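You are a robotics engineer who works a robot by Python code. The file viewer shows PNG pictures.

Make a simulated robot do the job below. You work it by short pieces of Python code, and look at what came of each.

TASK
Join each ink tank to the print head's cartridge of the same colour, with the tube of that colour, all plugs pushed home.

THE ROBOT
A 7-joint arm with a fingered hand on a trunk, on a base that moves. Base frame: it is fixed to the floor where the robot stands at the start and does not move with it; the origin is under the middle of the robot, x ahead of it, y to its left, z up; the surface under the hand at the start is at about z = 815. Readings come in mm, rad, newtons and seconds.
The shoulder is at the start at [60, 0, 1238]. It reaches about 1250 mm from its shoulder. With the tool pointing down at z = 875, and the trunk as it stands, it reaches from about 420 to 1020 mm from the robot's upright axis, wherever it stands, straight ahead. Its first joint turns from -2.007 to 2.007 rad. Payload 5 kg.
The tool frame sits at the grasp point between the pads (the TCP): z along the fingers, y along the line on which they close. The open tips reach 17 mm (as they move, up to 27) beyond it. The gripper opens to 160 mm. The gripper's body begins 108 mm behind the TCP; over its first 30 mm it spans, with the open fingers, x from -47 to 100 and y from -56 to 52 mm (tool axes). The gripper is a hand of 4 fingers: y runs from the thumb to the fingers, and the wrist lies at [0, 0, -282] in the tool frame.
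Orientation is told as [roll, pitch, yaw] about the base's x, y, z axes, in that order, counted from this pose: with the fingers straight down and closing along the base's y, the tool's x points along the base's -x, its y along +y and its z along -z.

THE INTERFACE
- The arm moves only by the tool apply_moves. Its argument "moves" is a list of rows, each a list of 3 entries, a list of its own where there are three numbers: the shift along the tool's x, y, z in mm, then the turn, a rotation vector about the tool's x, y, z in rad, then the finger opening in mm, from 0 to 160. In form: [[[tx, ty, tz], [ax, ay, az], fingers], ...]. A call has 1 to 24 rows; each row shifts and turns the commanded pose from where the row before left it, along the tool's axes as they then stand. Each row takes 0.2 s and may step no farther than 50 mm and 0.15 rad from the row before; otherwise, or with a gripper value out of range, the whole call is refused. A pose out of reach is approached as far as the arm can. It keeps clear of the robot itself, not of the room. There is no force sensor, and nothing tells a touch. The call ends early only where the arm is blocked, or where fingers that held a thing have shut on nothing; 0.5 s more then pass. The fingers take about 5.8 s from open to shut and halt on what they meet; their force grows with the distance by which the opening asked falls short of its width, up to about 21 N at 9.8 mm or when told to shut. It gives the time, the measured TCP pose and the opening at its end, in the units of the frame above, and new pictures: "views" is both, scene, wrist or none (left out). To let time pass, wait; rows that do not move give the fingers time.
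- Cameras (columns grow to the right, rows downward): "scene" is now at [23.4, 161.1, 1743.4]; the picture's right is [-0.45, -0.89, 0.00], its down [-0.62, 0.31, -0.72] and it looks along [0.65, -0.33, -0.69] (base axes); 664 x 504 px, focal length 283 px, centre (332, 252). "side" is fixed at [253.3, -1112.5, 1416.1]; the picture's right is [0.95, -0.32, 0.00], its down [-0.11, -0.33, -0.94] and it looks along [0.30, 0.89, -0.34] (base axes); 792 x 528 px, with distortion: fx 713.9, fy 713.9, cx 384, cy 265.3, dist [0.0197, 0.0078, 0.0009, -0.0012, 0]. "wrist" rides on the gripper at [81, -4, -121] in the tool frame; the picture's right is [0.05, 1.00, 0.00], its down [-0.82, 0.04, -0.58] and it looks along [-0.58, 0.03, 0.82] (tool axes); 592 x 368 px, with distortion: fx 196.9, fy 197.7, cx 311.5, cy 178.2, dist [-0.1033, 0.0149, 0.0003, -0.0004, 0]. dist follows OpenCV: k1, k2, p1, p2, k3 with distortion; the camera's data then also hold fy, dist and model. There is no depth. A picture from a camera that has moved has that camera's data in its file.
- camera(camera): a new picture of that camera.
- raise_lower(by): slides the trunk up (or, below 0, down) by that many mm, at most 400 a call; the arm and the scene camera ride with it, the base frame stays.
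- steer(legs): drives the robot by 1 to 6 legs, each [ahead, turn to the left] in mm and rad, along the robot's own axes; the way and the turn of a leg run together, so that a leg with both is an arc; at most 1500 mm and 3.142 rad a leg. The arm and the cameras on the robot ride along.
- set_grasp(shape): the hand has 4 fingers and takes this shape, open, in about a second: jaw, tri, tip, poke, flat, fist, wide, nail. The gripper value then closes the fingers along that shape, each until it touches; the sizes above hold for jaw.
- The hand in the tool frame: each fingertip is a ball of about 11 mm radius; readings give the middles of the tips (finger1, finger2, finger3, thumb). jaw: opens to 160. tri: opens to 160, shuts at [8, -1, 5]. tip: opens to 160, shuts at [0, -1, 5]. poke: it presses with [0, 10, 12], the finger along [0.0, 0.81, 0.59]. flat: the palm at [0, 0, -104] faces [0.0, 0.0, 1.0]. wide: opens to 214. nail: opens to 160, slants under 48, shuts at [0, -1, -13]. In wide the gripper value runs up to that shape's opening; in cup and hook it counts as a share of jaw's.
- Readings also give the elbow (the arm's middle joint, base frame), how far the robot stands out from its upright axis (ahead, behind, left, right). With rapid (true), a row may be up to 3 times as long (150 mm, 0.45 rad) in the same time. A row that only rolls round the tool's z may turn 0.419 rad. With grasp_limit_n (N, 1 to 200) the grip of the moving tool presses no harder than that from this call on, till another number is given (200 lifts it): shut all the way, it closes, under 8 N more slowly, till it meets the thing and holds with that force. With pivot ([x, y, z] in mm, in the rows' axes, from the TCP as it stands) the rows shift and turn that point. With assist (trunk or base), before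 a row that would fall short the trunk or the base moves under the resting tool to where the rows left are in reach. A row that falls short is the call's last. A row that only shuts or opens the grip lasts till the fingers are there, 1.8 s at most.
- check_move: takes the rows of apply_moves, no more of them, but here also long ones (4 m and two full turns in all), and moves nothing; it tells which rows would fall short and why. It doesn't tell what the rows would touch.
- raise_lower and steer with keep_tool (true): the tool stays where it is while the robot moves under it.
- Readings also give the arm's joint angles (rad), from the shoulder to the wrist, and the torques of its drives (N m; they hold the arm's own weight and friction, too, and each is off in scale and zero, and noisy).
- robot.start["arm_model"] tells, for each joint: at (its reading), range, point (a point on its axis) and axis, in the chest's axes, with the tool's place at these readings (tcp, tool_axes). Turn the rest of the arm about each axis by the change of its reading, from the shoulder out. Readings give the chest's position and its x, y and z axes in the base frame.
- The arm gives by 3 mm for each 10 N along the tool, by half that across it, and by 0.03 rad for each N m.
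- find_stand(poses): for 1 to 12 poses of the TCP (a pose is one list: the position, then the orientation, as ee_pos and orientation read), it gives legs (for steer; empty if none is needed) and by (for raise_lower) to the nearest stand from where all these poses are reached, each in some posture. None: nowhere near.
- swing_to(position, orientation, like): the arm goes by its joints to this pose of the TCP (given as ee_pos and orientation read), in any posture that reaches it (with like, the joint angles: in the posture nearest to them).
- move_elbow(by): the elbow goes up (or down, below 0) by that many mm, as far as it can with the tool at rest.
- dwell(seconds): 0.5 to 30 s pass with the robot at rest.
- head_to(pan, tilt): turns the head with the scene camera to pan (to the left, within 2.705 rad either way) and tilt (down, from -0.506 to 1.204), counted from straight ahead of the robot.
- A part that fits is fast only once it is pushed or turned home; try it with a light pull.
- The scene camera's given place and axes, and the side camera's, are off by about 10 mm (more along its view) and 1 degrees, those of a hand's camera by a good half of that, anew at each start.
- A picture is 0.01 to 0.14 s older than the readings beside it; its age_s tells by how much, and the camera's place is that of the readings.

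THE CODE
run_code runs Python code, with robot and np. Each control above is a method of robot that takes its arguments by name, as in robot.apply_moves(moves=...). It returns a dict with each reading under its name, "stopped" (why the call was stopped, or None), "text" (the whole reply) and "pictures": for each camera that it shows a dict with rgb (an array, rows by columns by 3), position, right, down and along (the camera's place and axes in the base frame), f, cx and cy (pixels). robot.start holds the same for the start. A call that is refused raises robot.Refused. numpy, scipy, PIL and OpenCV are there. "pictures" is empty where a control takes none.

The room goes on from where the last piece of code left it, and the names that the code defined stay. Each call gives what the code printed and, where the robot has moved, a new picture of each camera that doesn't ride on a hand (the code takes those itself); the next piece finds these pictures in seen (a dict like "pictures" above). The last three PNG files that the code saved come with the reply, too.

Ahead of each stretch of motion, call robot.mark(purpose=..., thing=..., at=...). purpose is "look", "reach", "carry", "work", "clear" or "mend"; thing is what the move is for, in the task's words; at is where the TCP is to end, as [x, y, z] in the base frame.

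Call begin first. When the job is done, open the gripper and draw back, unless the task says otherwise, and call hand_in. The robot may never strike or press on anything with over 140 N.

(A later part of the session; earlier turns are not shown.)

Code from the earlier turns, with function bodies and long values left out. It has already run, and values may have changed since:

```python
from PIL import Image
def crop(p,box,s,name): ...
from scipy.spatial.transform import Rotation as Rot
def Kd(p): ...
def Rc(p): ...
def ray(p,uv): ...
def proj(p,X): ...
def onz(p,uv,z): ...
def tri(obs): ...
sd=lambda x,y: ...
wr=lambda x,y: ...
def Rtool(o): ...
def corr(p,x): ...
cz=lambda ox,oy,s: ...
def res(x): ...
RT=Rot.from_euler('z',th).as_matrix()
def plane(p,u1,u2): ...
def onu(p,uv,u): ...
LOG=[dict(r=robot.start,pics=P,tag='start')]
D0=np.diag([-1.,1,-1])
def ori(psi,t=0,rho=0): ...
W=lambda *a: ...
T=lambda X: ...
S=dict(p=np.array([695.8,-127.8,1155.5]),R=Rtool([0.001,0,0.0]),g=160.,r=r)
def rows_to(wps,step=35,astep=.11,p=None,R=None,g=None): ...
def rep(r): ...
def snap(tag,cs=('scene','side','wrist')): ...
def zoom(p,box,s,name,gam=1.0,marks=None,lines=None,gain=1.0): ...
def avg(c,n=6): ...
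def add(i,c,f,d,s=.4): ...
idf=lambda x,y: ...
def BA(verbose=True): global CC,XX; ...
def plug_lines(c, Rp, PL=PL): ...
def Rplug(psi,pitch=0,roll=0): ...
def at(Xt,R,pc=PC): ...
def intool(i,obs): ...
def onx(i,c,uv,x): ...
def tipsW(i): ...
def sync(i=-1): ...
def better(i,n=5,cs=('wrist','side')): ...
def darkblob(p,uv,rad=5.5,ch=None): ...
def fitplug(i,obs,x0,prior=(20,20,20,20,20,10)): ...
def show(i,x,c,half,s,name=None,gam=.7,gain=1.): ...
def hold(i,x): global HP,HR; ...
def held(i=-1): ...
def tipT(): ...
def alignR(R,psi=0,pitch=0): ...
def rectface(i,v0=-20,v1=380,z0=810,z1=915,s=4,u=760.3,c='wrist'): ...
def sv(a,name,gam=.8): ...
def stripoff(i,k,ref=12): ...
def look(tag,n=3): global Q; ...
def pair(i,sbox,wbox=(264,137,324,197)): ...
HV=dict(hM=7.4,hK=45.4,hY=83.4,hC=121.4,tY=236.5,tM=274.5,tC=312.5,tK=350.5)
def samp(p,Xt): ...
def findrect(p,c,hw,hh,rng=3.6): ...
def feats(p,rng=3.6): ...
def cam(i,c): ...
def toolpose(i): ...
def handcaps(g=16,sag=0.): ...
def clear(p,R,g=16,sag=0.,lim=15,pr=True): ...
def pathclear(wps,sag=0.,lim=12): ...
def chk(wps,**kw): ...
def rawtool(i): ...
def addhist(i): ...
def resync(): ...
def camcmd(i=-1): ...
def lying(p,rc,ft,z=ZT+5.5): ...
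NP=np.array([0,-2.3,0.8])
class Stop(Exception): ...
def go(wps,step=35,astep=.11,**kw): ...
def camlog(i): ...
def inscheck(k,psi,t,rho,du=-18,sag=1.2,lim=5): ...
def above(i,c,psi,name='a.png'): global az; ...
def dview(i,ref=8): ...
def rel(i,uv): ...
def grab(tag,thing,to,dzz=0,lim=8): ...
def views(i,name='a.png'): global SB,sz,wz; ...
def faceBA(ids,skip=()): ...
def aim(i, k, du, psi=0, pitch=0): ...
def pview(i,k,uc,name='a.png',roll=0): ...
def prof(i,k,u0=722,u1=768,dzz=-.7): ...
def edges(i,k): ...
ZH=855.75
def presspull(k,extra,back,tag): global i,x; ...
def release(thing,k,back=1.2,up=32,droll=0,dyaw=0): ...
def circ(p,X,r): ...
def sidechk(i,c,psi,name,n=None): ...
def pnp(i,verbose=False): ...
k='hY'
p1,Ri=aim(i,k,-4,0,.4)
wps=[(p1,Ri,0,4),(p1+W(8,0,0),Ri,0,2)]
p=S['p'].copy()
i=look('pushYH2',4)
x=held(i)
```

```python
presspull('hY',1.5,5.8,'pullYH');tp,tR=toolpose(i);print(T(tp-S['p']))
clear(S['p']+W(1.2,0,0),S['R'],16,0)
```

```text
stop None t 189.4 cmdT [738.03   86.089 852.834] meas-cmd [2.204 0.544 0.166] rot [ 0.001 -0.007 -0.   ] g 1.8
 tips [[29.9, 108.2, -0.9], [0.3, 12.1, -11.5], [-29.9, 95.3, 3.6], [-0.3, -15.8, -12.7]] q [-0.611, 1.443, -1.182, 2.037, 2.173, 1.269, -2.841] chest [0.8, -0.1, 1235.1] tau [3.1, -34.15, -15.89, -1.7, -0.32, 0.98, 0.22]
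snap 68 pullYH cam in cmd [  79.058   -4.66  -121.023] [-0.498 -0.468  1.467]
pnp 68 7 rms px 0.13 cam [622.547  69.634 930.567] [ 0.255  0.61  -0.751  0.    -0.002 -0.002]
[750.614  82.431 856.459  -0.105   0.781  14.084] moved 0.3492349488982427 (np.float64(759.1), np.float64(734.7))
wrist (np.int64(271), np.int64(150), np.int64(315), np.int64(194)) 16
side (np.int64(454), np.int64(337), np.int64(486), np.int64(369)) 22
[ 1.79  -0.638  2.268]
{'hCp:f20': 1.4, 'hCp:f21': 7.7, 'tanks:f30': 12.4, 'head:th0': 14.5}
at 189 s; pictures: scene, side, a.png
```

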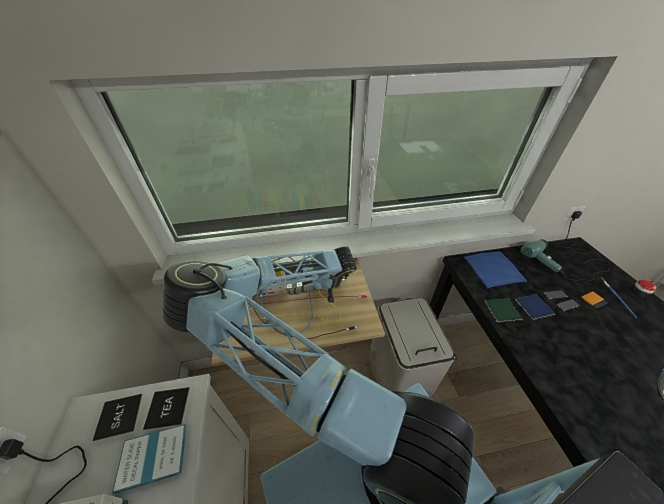

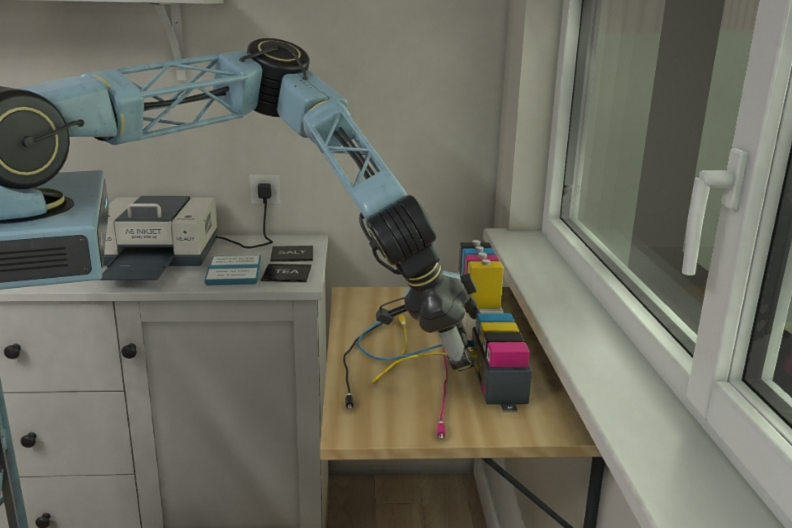

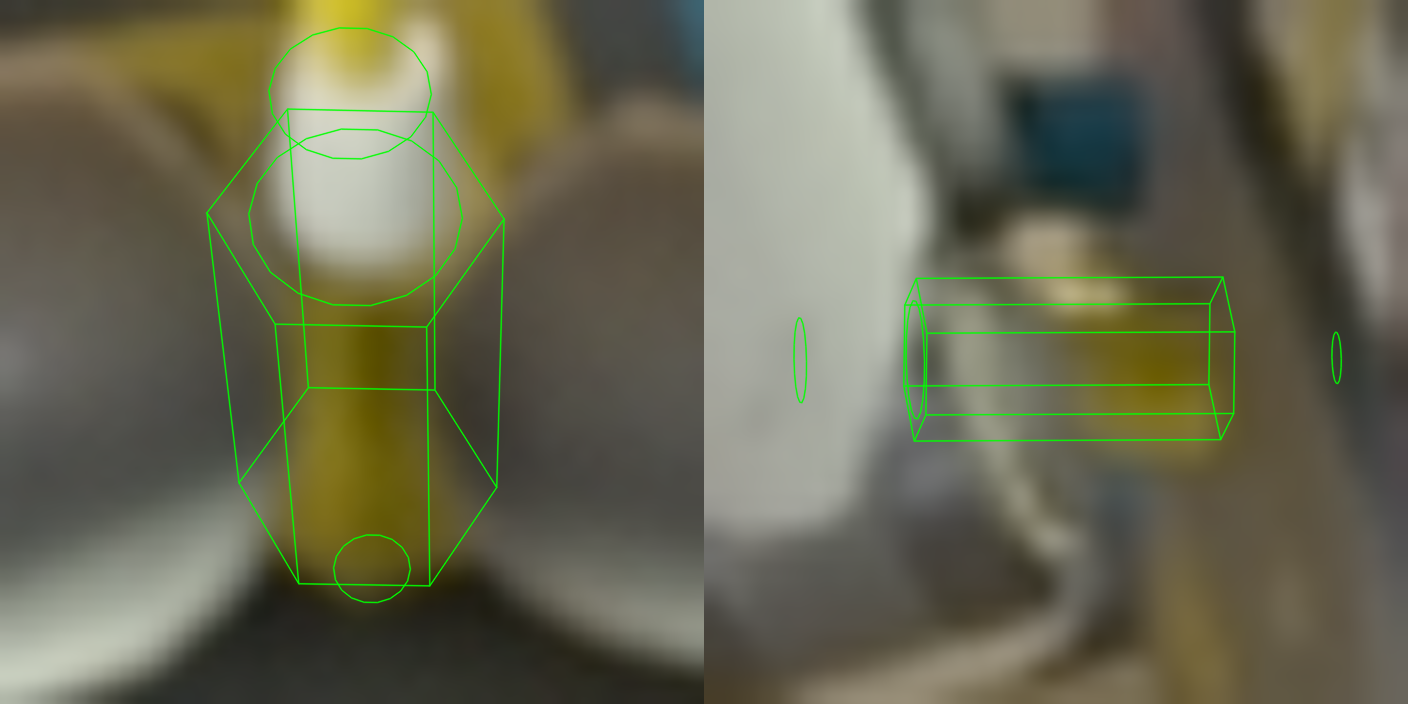

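```python
release('yellow tube plug','hY',back=1.6,droll=4)
i=look('relYH',5);pnp(i);print(edges(i,'hY'),edges(i,'hC'));pview(i,'hY',748.3,roll=44)
zoom(cam(i,'side'),(300,270,520,460),5,'b.png',.8,gain=1.2);
zoom(LOG[i]['pics']['wrist'],(0,0,592,368),2,'c.png',.8,gain=1.2);
```

```text
[740.  86. 853.] {'hCp:f20': 1.4}
[740.  86. 854.] {'hCp:f20': 1.6}
[730.  75. 883.] {}
stop None t 192.8 cmdT [729.63   75.284 883.134] meas-cmd [-0.694 -0.345  0.066] rot [-0.004 -0.    -0.003] g 16.8
 tips [[30.3, 125.0, -15.6], [-0.1, 17.9, -12.4], [-29.9, 124.2, -15.5], [-0.3, -20.7, -13.6]] q [-0.576, 1.393, -1.201, 2.072, 2.135, 1.347, -2.859] chest [-0.7, -0.5, 1235.0] tau [3.78, -35.33, -17.58, -4.41, 0.75, 0.65, 0.36]
snap 69 relYH cam in cmd [  80.92    -5.174 -121.164] [-0.489 -0.469  1.466]
pnp 69 11 rms px 0.17 cam [612.434  54.659 959.186] [ 1.807  0.692 -0.716 -0.001 -0.001 -0.003]
(np.float64(759.1), np.float64(741.9)) (np.float64(759.8), np.float64(732.1))
wrist (np.int64(274), np.int64(126), np.int64(318), np.int64(170)) 16
side (np.int64(454), np.int64(337), np.int64(486), np.int64(369)) 22
at 193 s; pictures: scene, side, a.png, b.png, c.png
```

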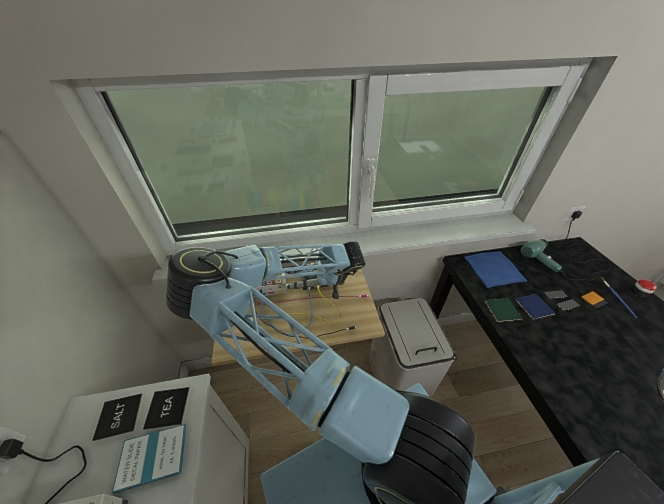

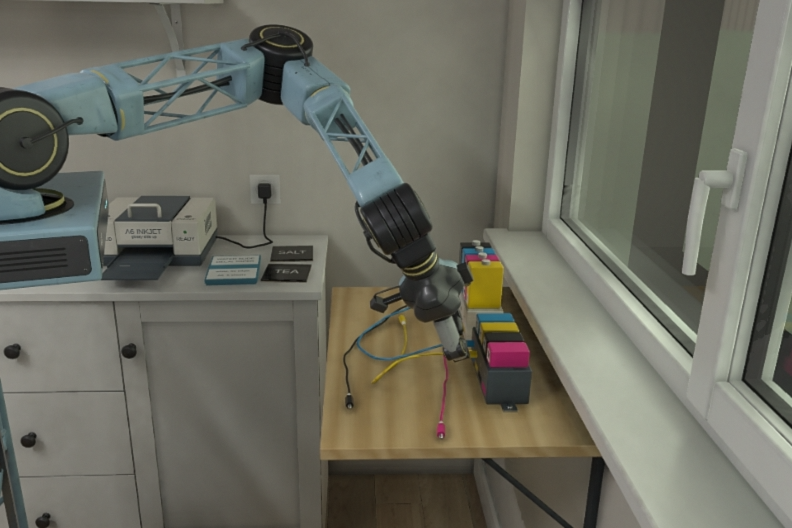

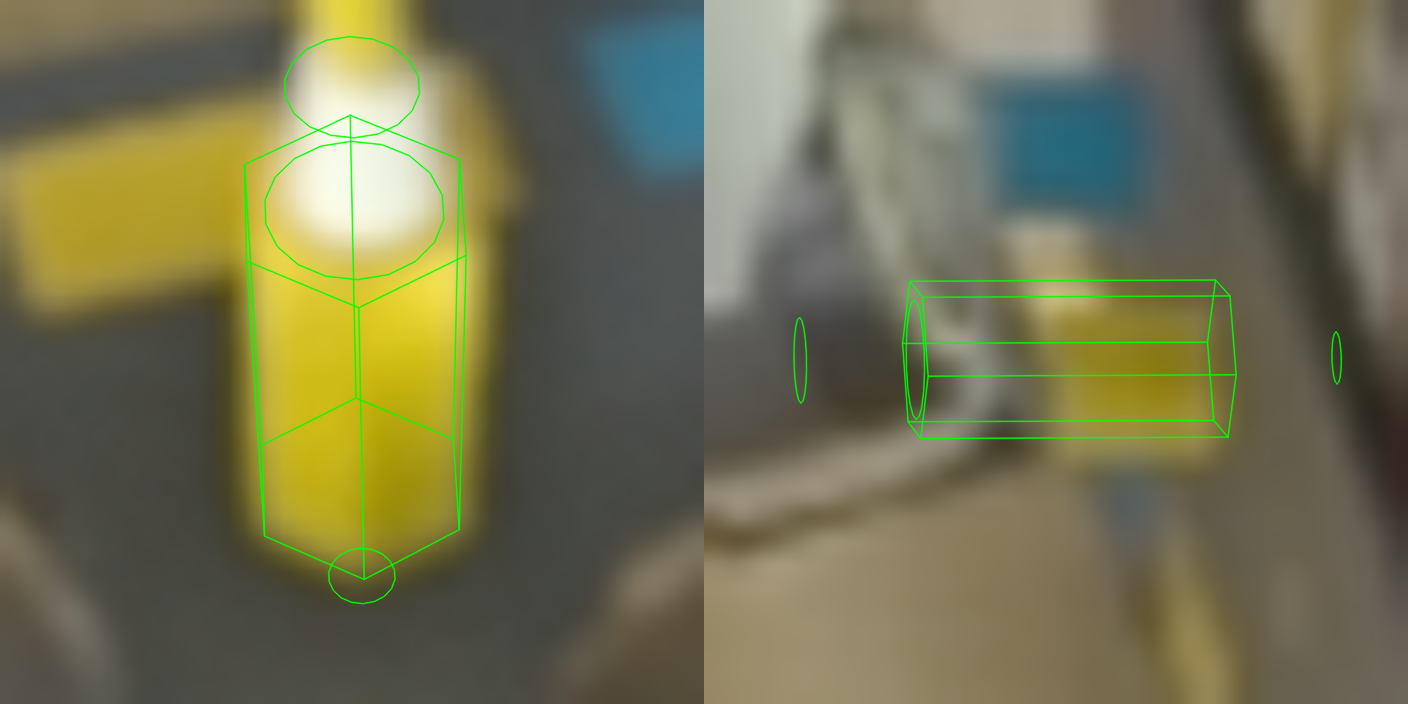

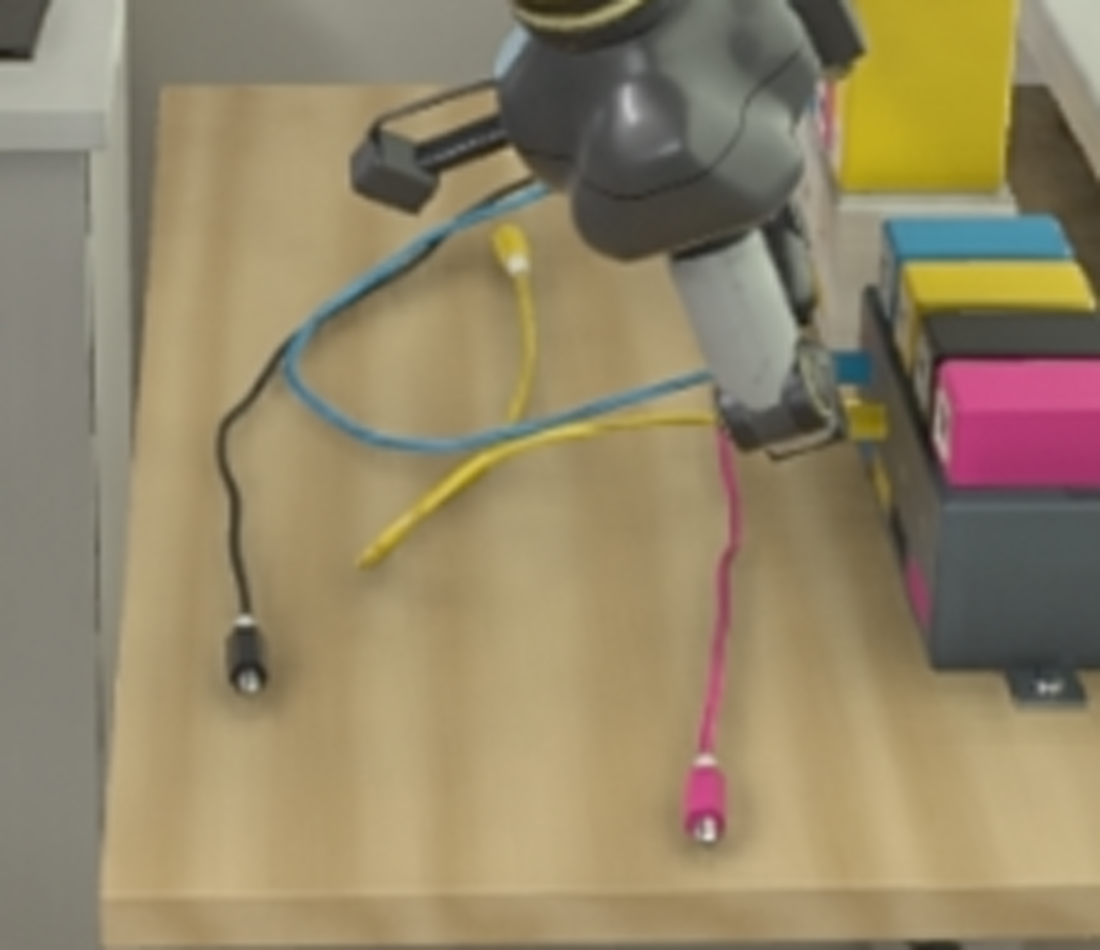

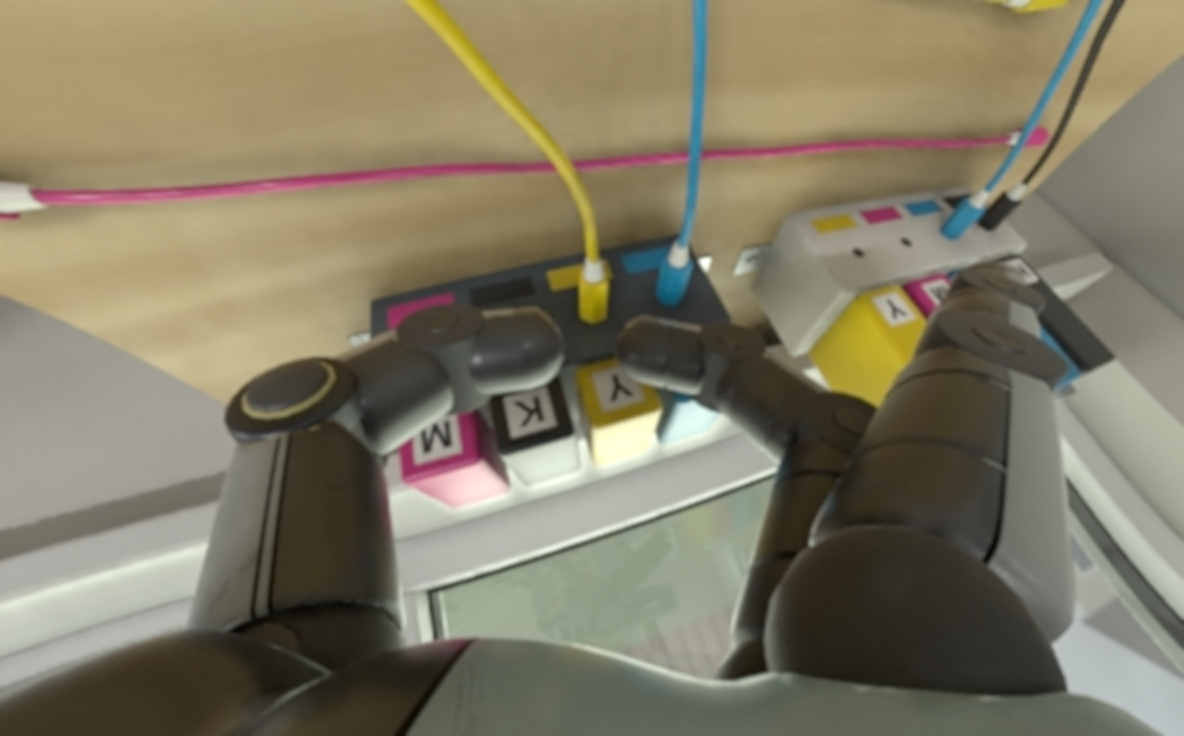

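```python
Q=better(i,10);pnp(i,True)
Image.fromarray(np.hstack([show(i,[748.3,HV['hY'],ZH,0,0,44],'wrist',22,16,gain=1.1),show(i,[748.3,HV['hC'],ZH,0,0,20],'wrist',22,16,gain=1.1)])).save('a.png')
zoom(cam(i,'wrist'),(280,115,355,170),18,'b.png',.9,gain=1.0)
us,A_=prof(i,'hY');us,A2=prof(67,'hY');us,A3=prof(i,'hC')
for u_ in np.arange(755,764.1,1):
    j=np.abs(us-u_).argmin();print(u_,A2[j].round(),A_[j].round(),A3[j].round())
```

```text
pnp 69 10 rms px 0.13 cam [612.668  54.453 959.16 ] [ 1.59   0.838 -0.543 -0.    -0.    -0.003]
{'shM': [-0.01, 0.37], 'shK': [0.05, -0.07], 'lhK': [0.09, 0.21], 'shY': [0.2, -0.13], 'stY': [-0.06, -0.06], 'ltY': [-0.09, 0.0], 'stM': [0.02, -0.03], 'ltK': [-0.03, -0.01], 'lhM': [-0.2, -0.2], 'stC': [0.07, 0.04]}
wrist (np.int64(274), np.int64(126), np.int64(318), np.int64(170)) 16
wrist (np.int64(314), np.int64(117), np.int64(358), np.int64(161)) 16
755.0 [59. 50.  6.] [84. 71.  7.] [14. 52. 67.]
756.0 [58. 49.  6.] [83. 71.  9.] [14. 51. 66.]
757.0 [57. 48.  7.] [83. 71. 14.] [15. 50. 64.]
758.0 [56. 47. 10.] [79. 68. 20.] [17. 48. 61.]
759.0 [55. 47. 14.] [69. 60. 20.] [23. 47. 57.]
760.0 [52. 44. 17.] [58. 50. 22.] [30. 48. 55.]
761.0 [48. 40. 18.] [53. 47. 25.] [38. 48. 51.]
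762.0 [45. 39. 21.] [51. 45. 29.] [42. 47. 47.]
763.0 [46. 40. 25.] [52. 47. 32.] [45. 46. 44.]
764.0 [46. 40. 28.] [52. 47. 34.] [45. 45. 42.]
at 193 s; pictures: a.png, b.png
```

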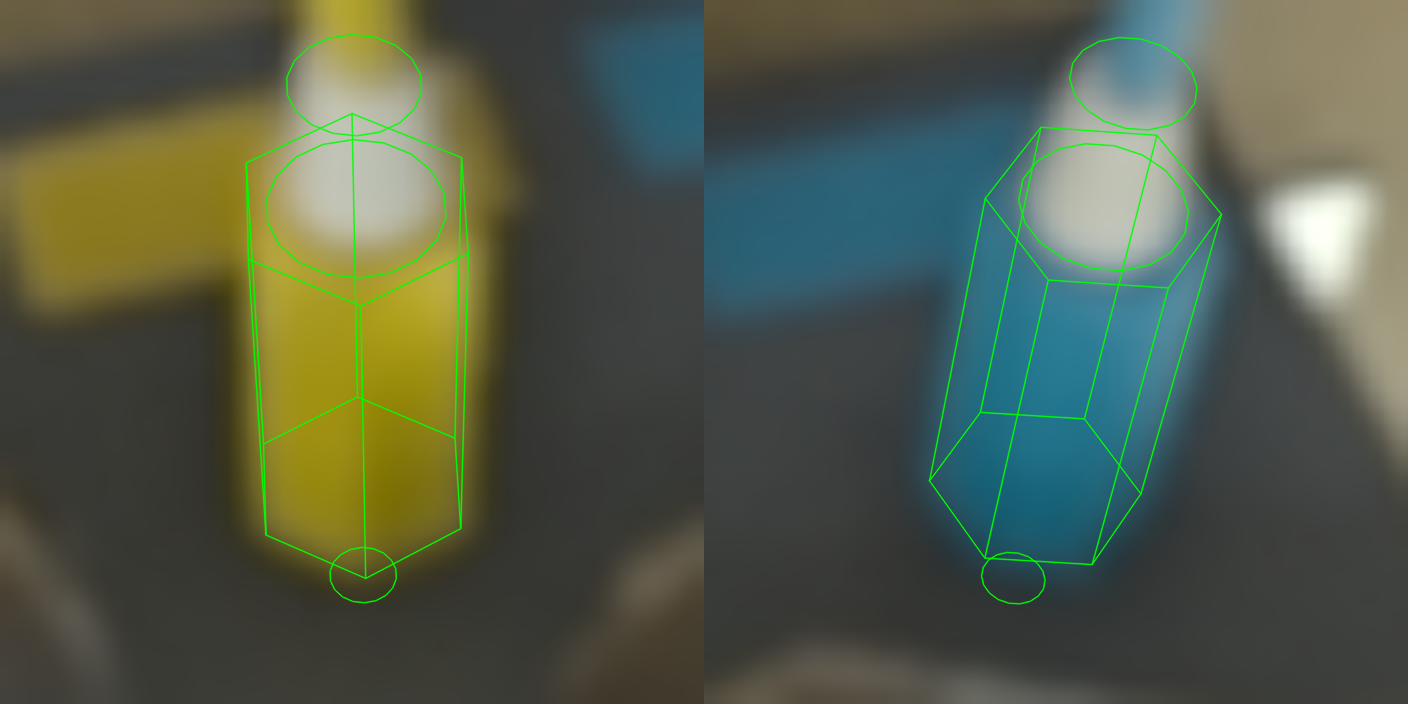

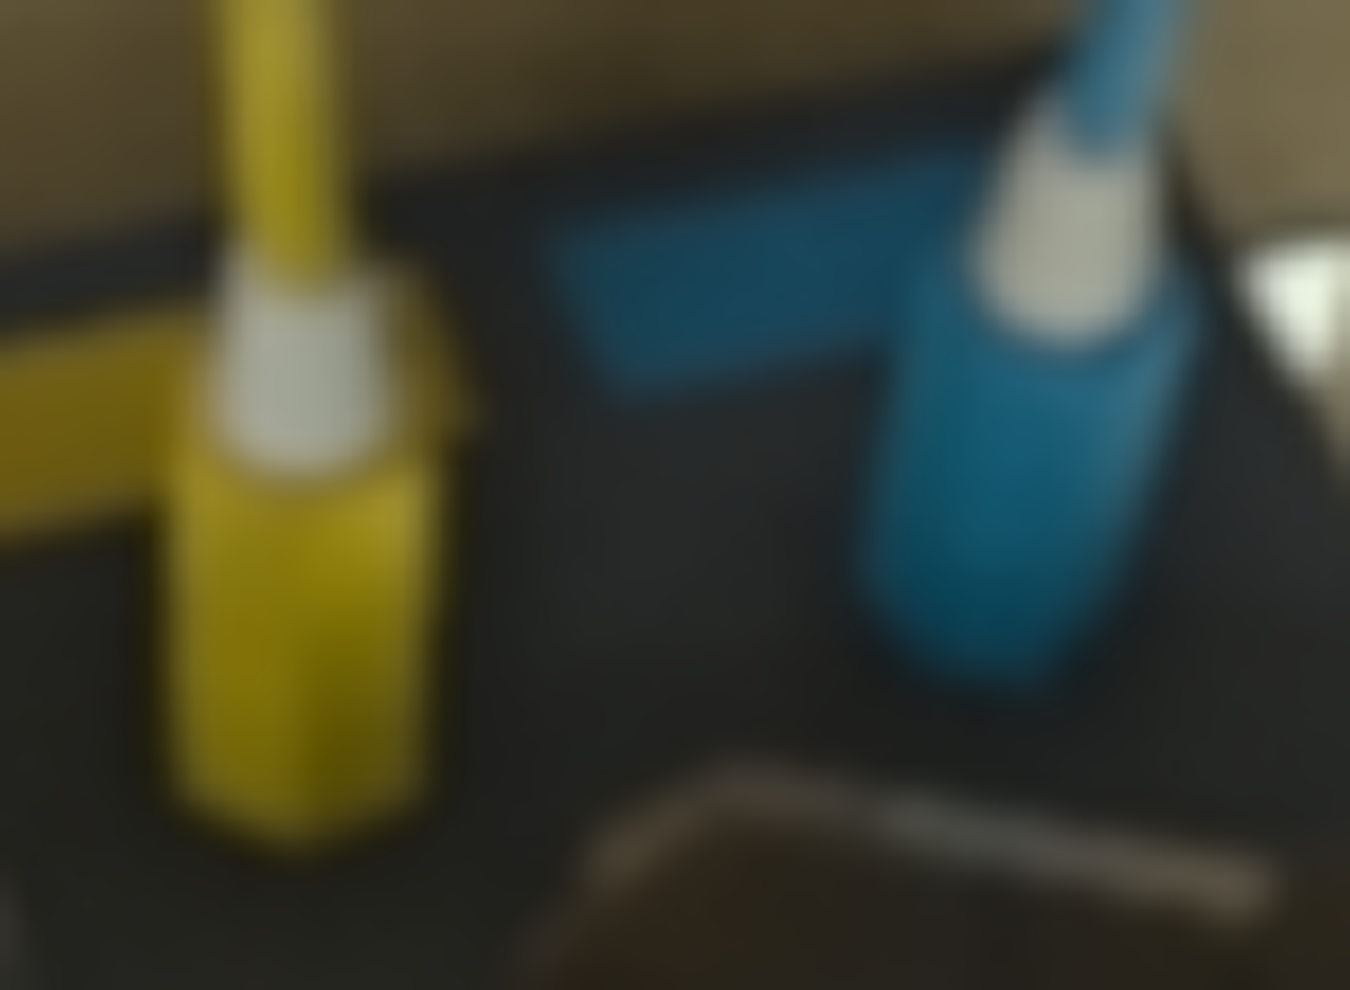

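```python
for j in list(range(12,21))+list(range(41,47))+list(range(50,55))+list(range(65,70)):
    kk='tK' if j<30 else 'tC' if j<47 else 'hC' if j<60 else 'hY'
    l=LOG[j];tp,tR=toolpose(j);print(j,l['tag'],[float(e) for e in edges(j,kk)],'cmd',T(l['p'])[0].round(1),'pnp' if 'pnp' in l else 'raw',T(tp-l['p']).round(1),'rd',T(np.array(l['r']['ee_pos'])-l['p']).round(1),l['r']['joint torques'][3:6],l['r']['gripper_width'])
ims=[]
for j,kk in ((52,'hC'),(53,'hC'),(56,'hC')): ims.append(show(j,[748.3,HV[kk],ZH,0,0,20],'side',16,14,gain=1.3))
im2=[]
for j,kk in ((67,'hY'),(68,'hY'),(69,'hY')): im2.append(show(j,[748.3,HV[kk],ZH,0,0,44],'side',16,14,gain=1.3))
im3=[]
for j,kk in ((44,'tC'),(45,'tC'),(56,'tC')): im3.append(show(j,[748.3,HV[kk],ZH,0,0,10],'side',16,14,gain=1.3))
Image.fromarray(np.vstack([np.hstack(ims),np.hstack(im2),np.hstack(im3)])).save('a.png')
```

```text
12 preKT [761.7, 730.0] cmd 699.4 pnp [ 0.2  0.7 -0.7] rd [-1.   1.1 -1.8] [-10.51, -0.81, -1.21] 2.3
13 atKT [761.7, 735.2] cmd 726.4 pnp [-0.1  0.3 -0.5] rd [0.4 1.4 0.3] [-9.81, -0.94, -1.12] 2.3
14 push1 [753.3, 732.4] cmd 734.4 pnp [-1.8  0.2 -0. ] rd [-1.   0.2 -0.9] [-13.52, -1.3, -1.59] 2.3
15 push2 [754.7, 733.8] cmd 737.4 pnp [-3.6  0.3 -0.4] rd [-3.   0.5 -2. ] [-15.41, -1.71, -2.0] 2.5
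16 push3 [756.3, 738.5] cmd 741.4 pnp [-3.2  0.7 -0.3] rd [-3.3  0.6 -0. ] [-14.29, -1.39, -2.02] 2.9
17 push4 [759.9, 741.8] cmd 745.4 pnp [-3.8  1.1  0.2] rd [-4.   1.9 -1.4] [-16.1, -1.32, -2.47] 2.9
18 push5 [760.4, 741.9] cmd 748.4 pnp [-6.3  1.   0.3] rd [-5.6  1.  -0.9] [-19.39, -1.8, -2.9] 3.0
19 pull [760.5, 741.9] cmd 740.1 pnp [2.1 0.6 0.2] rd [ 2.4  0.6 -1. ] [-6.47, -0.01, -0.72] 2.2
20 prerake [752.0, 736.5] cmd 736.1 raw [-3.2  1.9  0.1] rd [-3.8  1.7  0.3] [-13.7, 0.7, 1.33] 16.6
41 preCT [760.6, 737.2] cmd 715.6 pnp [-0.7 -0.2  1.2] rd [-1.8 -0.4  0.6] [-11.69, -0.55, -1.1] 4.5
42 pushCT1 [754.0, 738.8] cmd 732.7 pnp [-1.4 -0.2  1.3] rd [-2.1 -0.7  0. ] [-12.01, -0.44, -1.47] 4.4
43 pushCT2 [759.9, 730.0] cmd 741.2 pnp [-3.6 -0.2  1.5] rd [-4.2  0.6  1.1] [-17.25, -0.55, -2.42] 3.3
44 pushCT3 [760.3, 732.8] cmd 745.7 pnp [-5.3 -0.3  1.8] rd [-4.7  0.2  1.2] [-19.12, -0.87, -3.43] 3.3
45 pullCT [760.2, 732.3] cmd 738.9 pnp [ 1.2 -0.5  2. ] rd [ 1.7 -0.   1.4] [-8.52, -0.05, -0.34] 2.1
46 aboveCR2 [760.1, 736.3] cmd 623.8 raw [ 0.3 -1.6 -1.3] rd [ 0.2 -0.7 -0.4] [-9.32, -0.33, -1.05] 16.8
50 preCH [760.2, 733.7] cmd 713.6 pnp [-1.2  0.4  0.8] rd [-3.   0.3 -0.4] [-7.22, -0.29, -1.32] 3.9
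51 pushCH1 [753.9, 730.0] cmd 733.7 pnp [-1.4 -0.4  1.5] rd [-2.1 -0.1 -0.1] [-10.69, -0.12, -2.11] 4.2
52 pushCH2 [759.7, 738.0] cmd 746.0 pnp [-5.1 -0.2  1.8] rd [-5.5 -0.4  0.8] [-18.66, 0.25, -3.3] 3.7
53 pullCH [759.9, 737.9] cmd 740.5 pnp [ 0.4 -0.2  2.1] rd [ 0.1 -0.5  1. ] [-9.86, -0.34, -1.39] 3.1
54 prerakeY [760.1, 736.4] cmd 582.1 raw [-2.1 -0.9  0.6] rd [-2.9 -0.   2.2] [-6.18, -0.35, -0.91] 15.8
65 preYH [756.8, 739.1] cmd 713.7 pnp [0.3 0.1 1.3] rd [ 1.4 -0.   0.7] [-2.74, 0.86, 0.43] 3.8
66 pushYH1 [754.0, 730.0] cmd 732.3 pnp [-2.7 -0.6  1.6] rd [-2.1  0.  -0.6] [-6.08, 1.85, 0.29] 3.8
67 pushYH2 [760.4, 734.9] cmd 743.8 pnp [-4.4 -0.7  2.1] rd [-3.4  0.4 -0.1] [-8.88, 3.06, -0.29] 3.1
68 pullYH [759.1, 734.7] cmd 738.0 pnp [ 1.8 -0.6  2.3] rd [2.2 0.5 0.2] [-1.7, -0.32, 0.98] 1.8
69 relYH [759.1, 741.9] cmd 729.6 pnp [-0.  -0.2  1.2] rd [-0.7 -0.3  0.1] [-4.41, 0.75, 0.65] 16.8
side (np.int64(451), np.int64(327), np.int64(483), np.int64(359)) 14
side (np.int64(451), np.int64(327), np.int64(483), np.int64(359)) 14
side (np.int64(451), np.int64(327), np.int64(483), np.int64(359)) 14
side (np.int64(454), np.int64(337), np.int64(486), np.int64(369)) 14
side (np.int64(454), np.int64(337), np.int64(486), np.int64(369)) 14
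side (np.int64(454), np.int64(337), np.int64(486), np.int64(369)) 14
side (np.int64(436), np.int64(284), np.int64(468), np.int64(316)) 14
side (np.int64(436), np.int64(284), np.int64(468), np.int64(316)) 14
side (np.int64(436), np.int64(284), np.int64(468), np.int64(316)) 14
at 193 s; pictures: a.png
```

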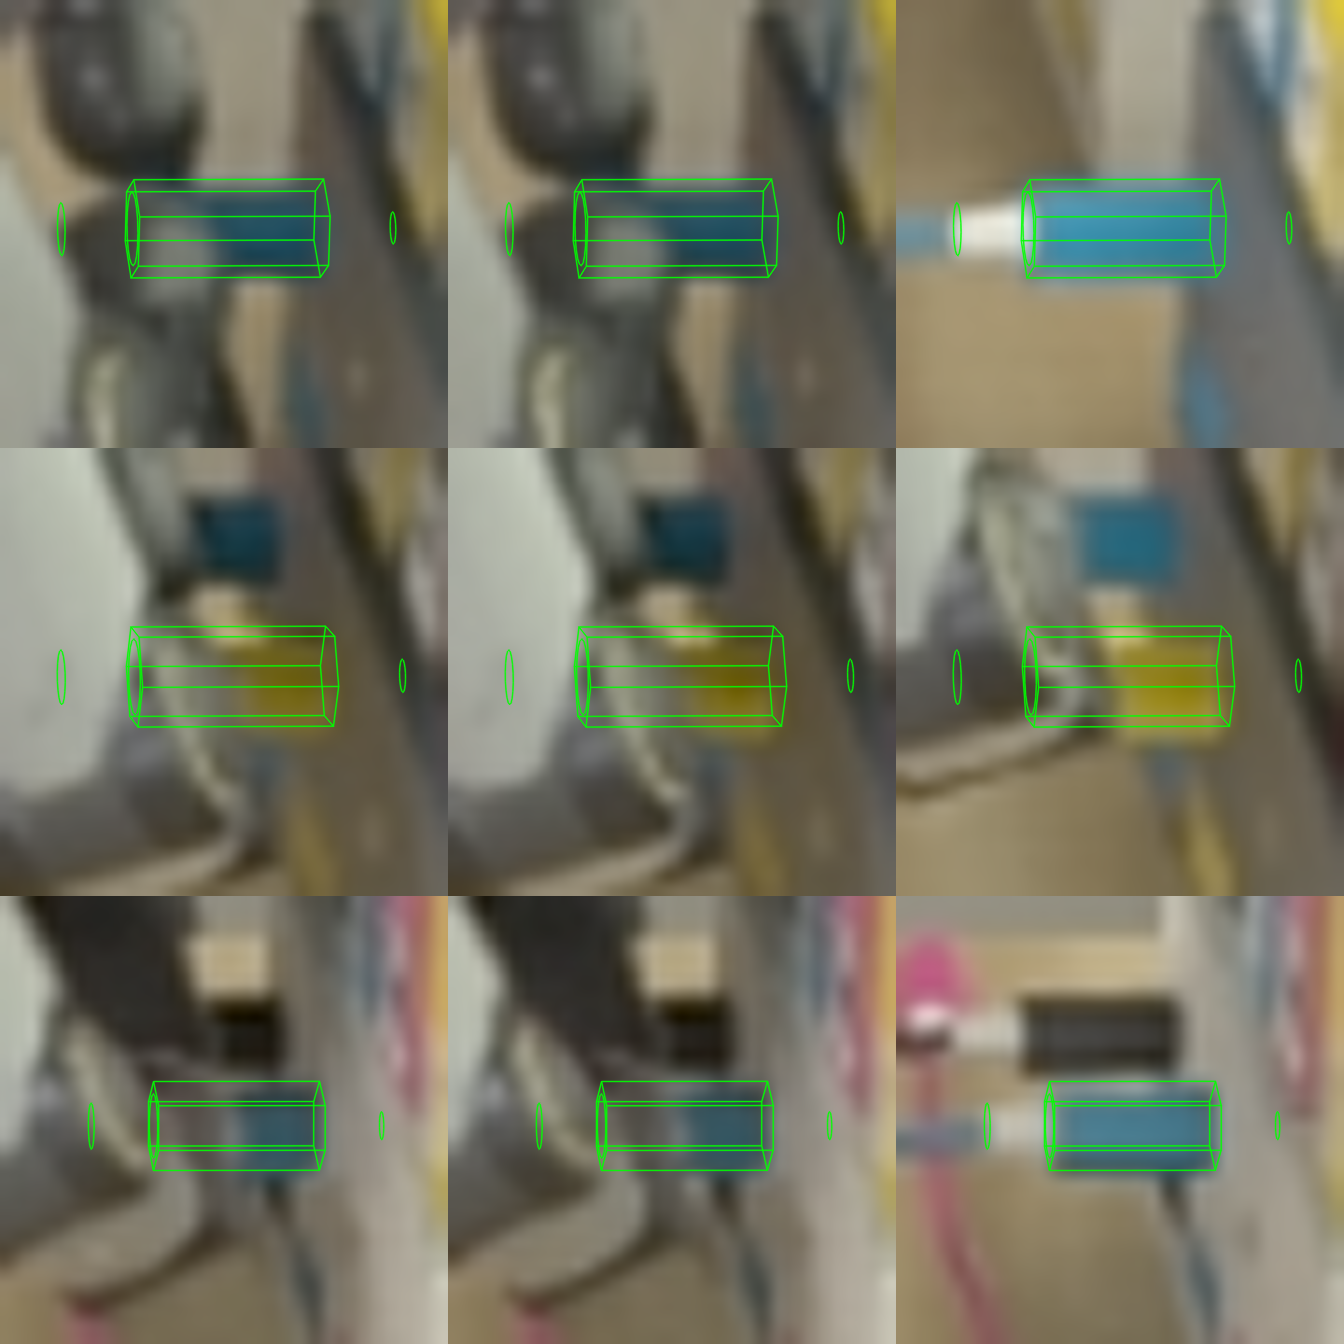

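```python
e=Rot.from_matrix(RT.T@S['R']@D0.T).as_euler('ZXY',degrees=True);print(e)
R=ori(1.5,26,21)
pg=at([737.3,84.0,850.8],R,NP)
robot.mark(purpose='mend',thing='yellow plug in print head cartridge Y',at=list(pg+W(3,0,0)))
u_=np.array([0,-np.sin(np.radians(21)),np.cos(np.radians(21))])
wps=[(pg+W(u_*11),R,16,11),(pg,R,16,5.5)];pathclear(wps,0,6)
go(wps,grasp_limit_n=13)
i=look('regripYH',2);pnp(i);views(i);dview(i,61)
```

```text
[  0.366  19.947 -24.974]
[737.  82. 863.] {}
[737.  86. 852.] {'hCp:f20': 3.5}
stop None t 194.3 cmdT [736.9    85.88  852.296] meas-cmd [-0.016  0.099  0.004] rot [ 0.001  0.005 -0.004] g 17.0
 tips [[30.3, 125.0, -15.6], [-0.1, 17.9, -12.4], [-29.9, 124.2, -15.5], [-0.3, -20.7, -13.6]] q [-0.56, 1.438, -1.148, 2.037, 2.21, 1.347, -2.88] chest [0.7, 1.6, 1239.3] tau [2.74, -35.84, -18.04, -3.71, 0.75, 0.64, 0.08]
snap 70 regripYH cam in cmd [  80.292   -4.61  -121.579] [-0.49  -0.468  1.473]
pnp 70 10 rms px 0.22 cam [618.053  62.068 925.982] [ 1.173 -0.455 -1.436 -0.006 -0.001 -0.002]
NP [736.609  83.45  852.413] cmd [737.3  84.  850.8]
at 194 s; pictures: scene, side, a.png
```

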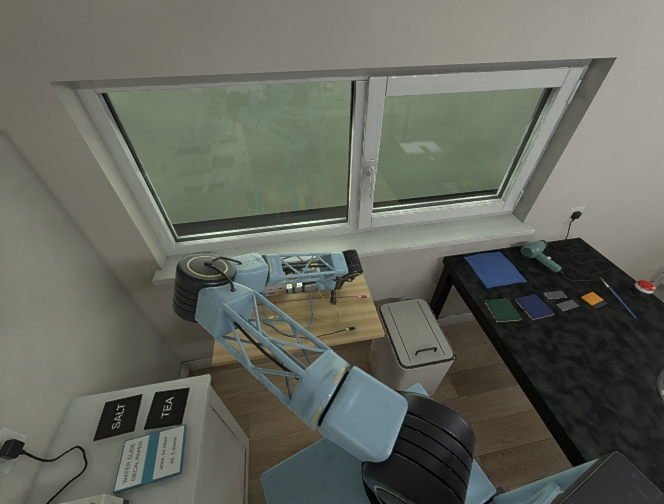

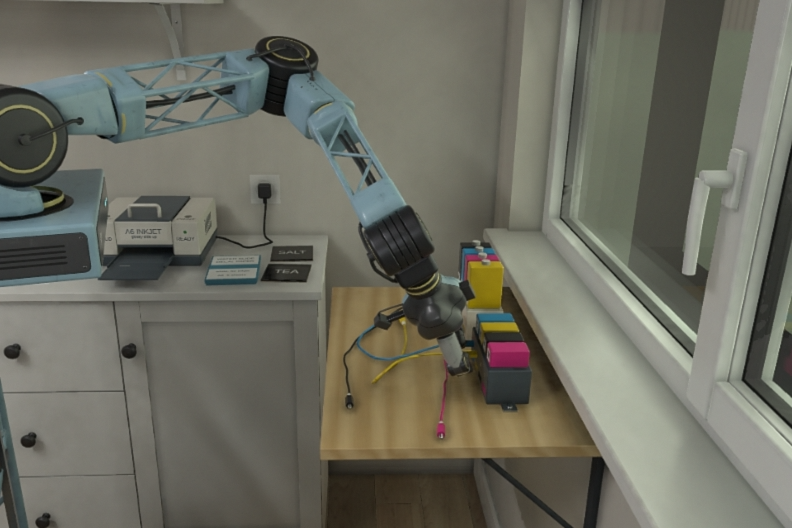

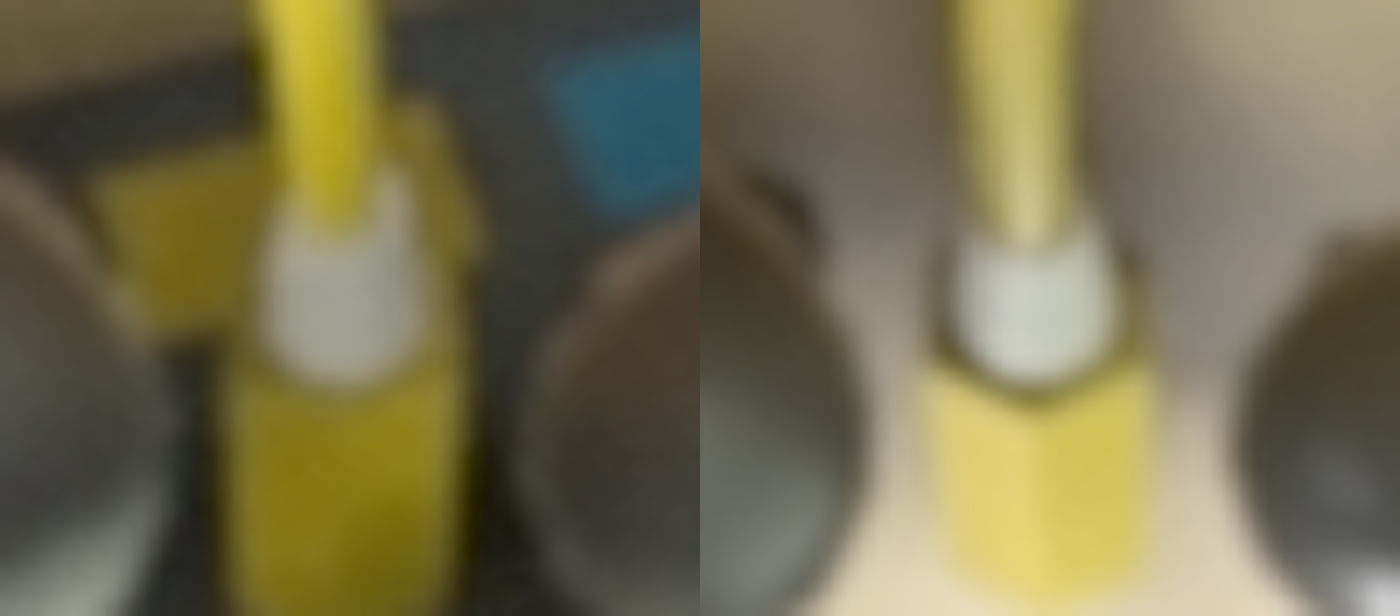

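```python
p=S['p']+W(-.8*u_+[.3,.3,0])
go([(p,None,16),(p,None,0),(p,None,0),(p+W(7,0,1.0),None,0,1.8)],grasp_limit_n=14)
i=look('repressYH',4);pnp(i);tp,tR=toolpose(i);print(T(tp-S['p']),edges(i,'hY'));pview(i,'hY',748.3,roll=44)
```

```text
stop None t 197.0 cmdT [744.2    86.466 852.549] meas-cmd [-3.291 -0.366  0.451] rot [ 0.002  0.004 -0.002] g 4.7
 tips [[30.3, 101.0, 2.1], [0.4, 11.4, -11.4], [-29.9, 97.9, 4.0], [0.1, -17.3, -14.4]] q [-0.555, 1.438, -1.148, 2.023, 2.203, 1.34, -2.871] chest [0.3, 1.6, 1239.3] tau [2.85, -37.86, -18.7, -7.9, 2.26, 0.15, 0.23]
snap 71 repressYH cam in cmd [  83.582   -5.335 -122.715] [-0.489 -0.464  1.471]
pnp 71 9 rms px 0.2 cam [622.259  62.873 927.13 ] [ 2.438  0.809 -1.607 -0.005 -0.008  0.   ]
[-4.006 -0.741  2.005] (np.float64(752.0), np.float64(739.2))
wrist (np.int64(271), np.int64(151), np.int64(315), np.int64(195)) 16
side (np.int64(454), np.int64(337), np.int64(486), np.int64(369)) 22
at 197 s; pictures: scene, side, a.png
```

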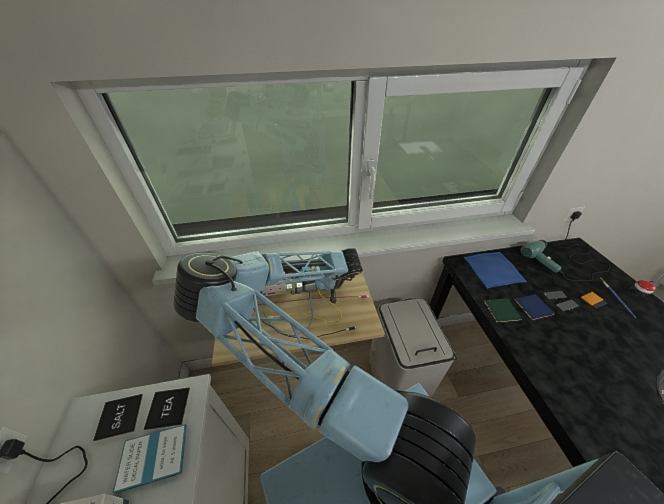

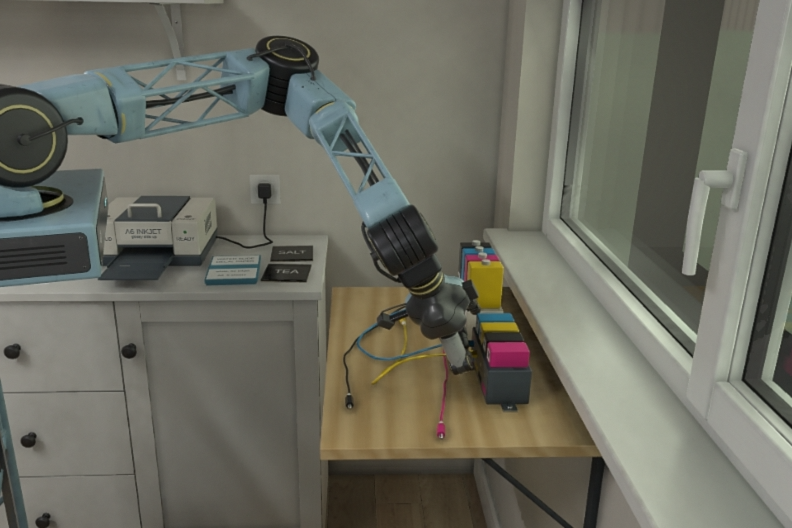

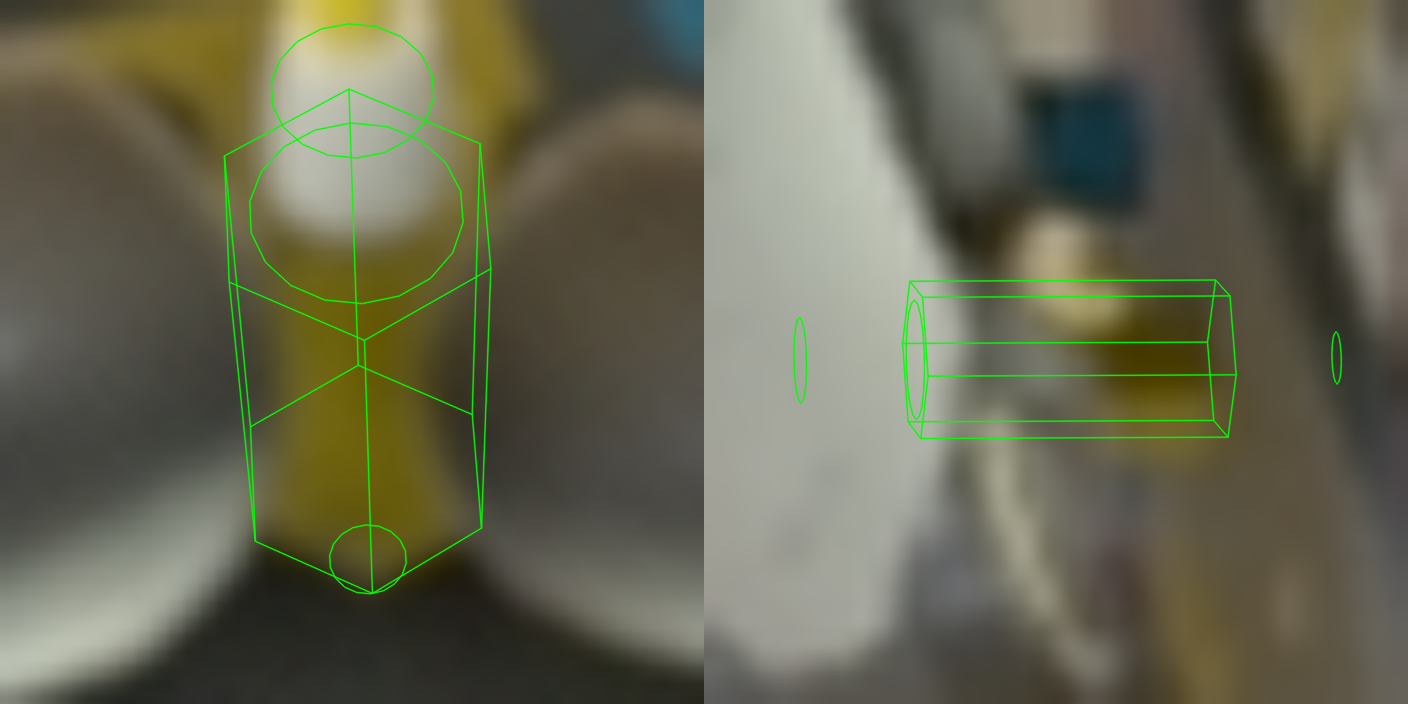

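```python
p=S['p'].copy()
go([(p+W(3.0*u_),None,0,1)],grasp_limit_n=14)
i=look('levelYH',6);pnp(i);tp,tR=toolpose(i);print(T(tp-S['p']),T(tp+tR@NP),edges(i,'hY'));pview(i,'hY',748.3,roll=44)
```

```text
stop None t 197.9 cmdT [744.2    85.391 855.349] meas-cmd [-1.833 -0.015 -0.349] rot [ 0.002  0.004 -0.002] g 3.9
 tips [[30.2, 98.3, 4.6], [0.4, 11.4, -11.4], [-29.9, 97.9, 4.0], [-0.1, -15.9, -14.4]] q [-0.553, 1.433, -1.152, 2.023, 2.197, 1.342, -2.871] chest [0.6, 1.5, 1239.3] tau [3.69, -37.13, -18.54, -6.31, 2.0, 0.43, 0.25]
snap 72 levelYH cam in cmd [  81.483   -4.808 -121.465] [-0.488 -0.466  1.472]
pnp 72 9 rms px 0.17 cam [623.785  61.748 929.873] [ 1.86   0.493 -2.536 -0.004 -0.005 -0.001]
[-2.559 -0.616  1.876] [742.026  82.891 855.732] (np.float64(753.1), np.float64(740.3))
wrist (np.int64(271), np.int64(146), np.int64(315), np.int64(190)) 16
side (np.int64(454), np.int64(337), np.int64(486), np.int64(369)) 22
at 198 s; pictures: scene, side, a.png
```

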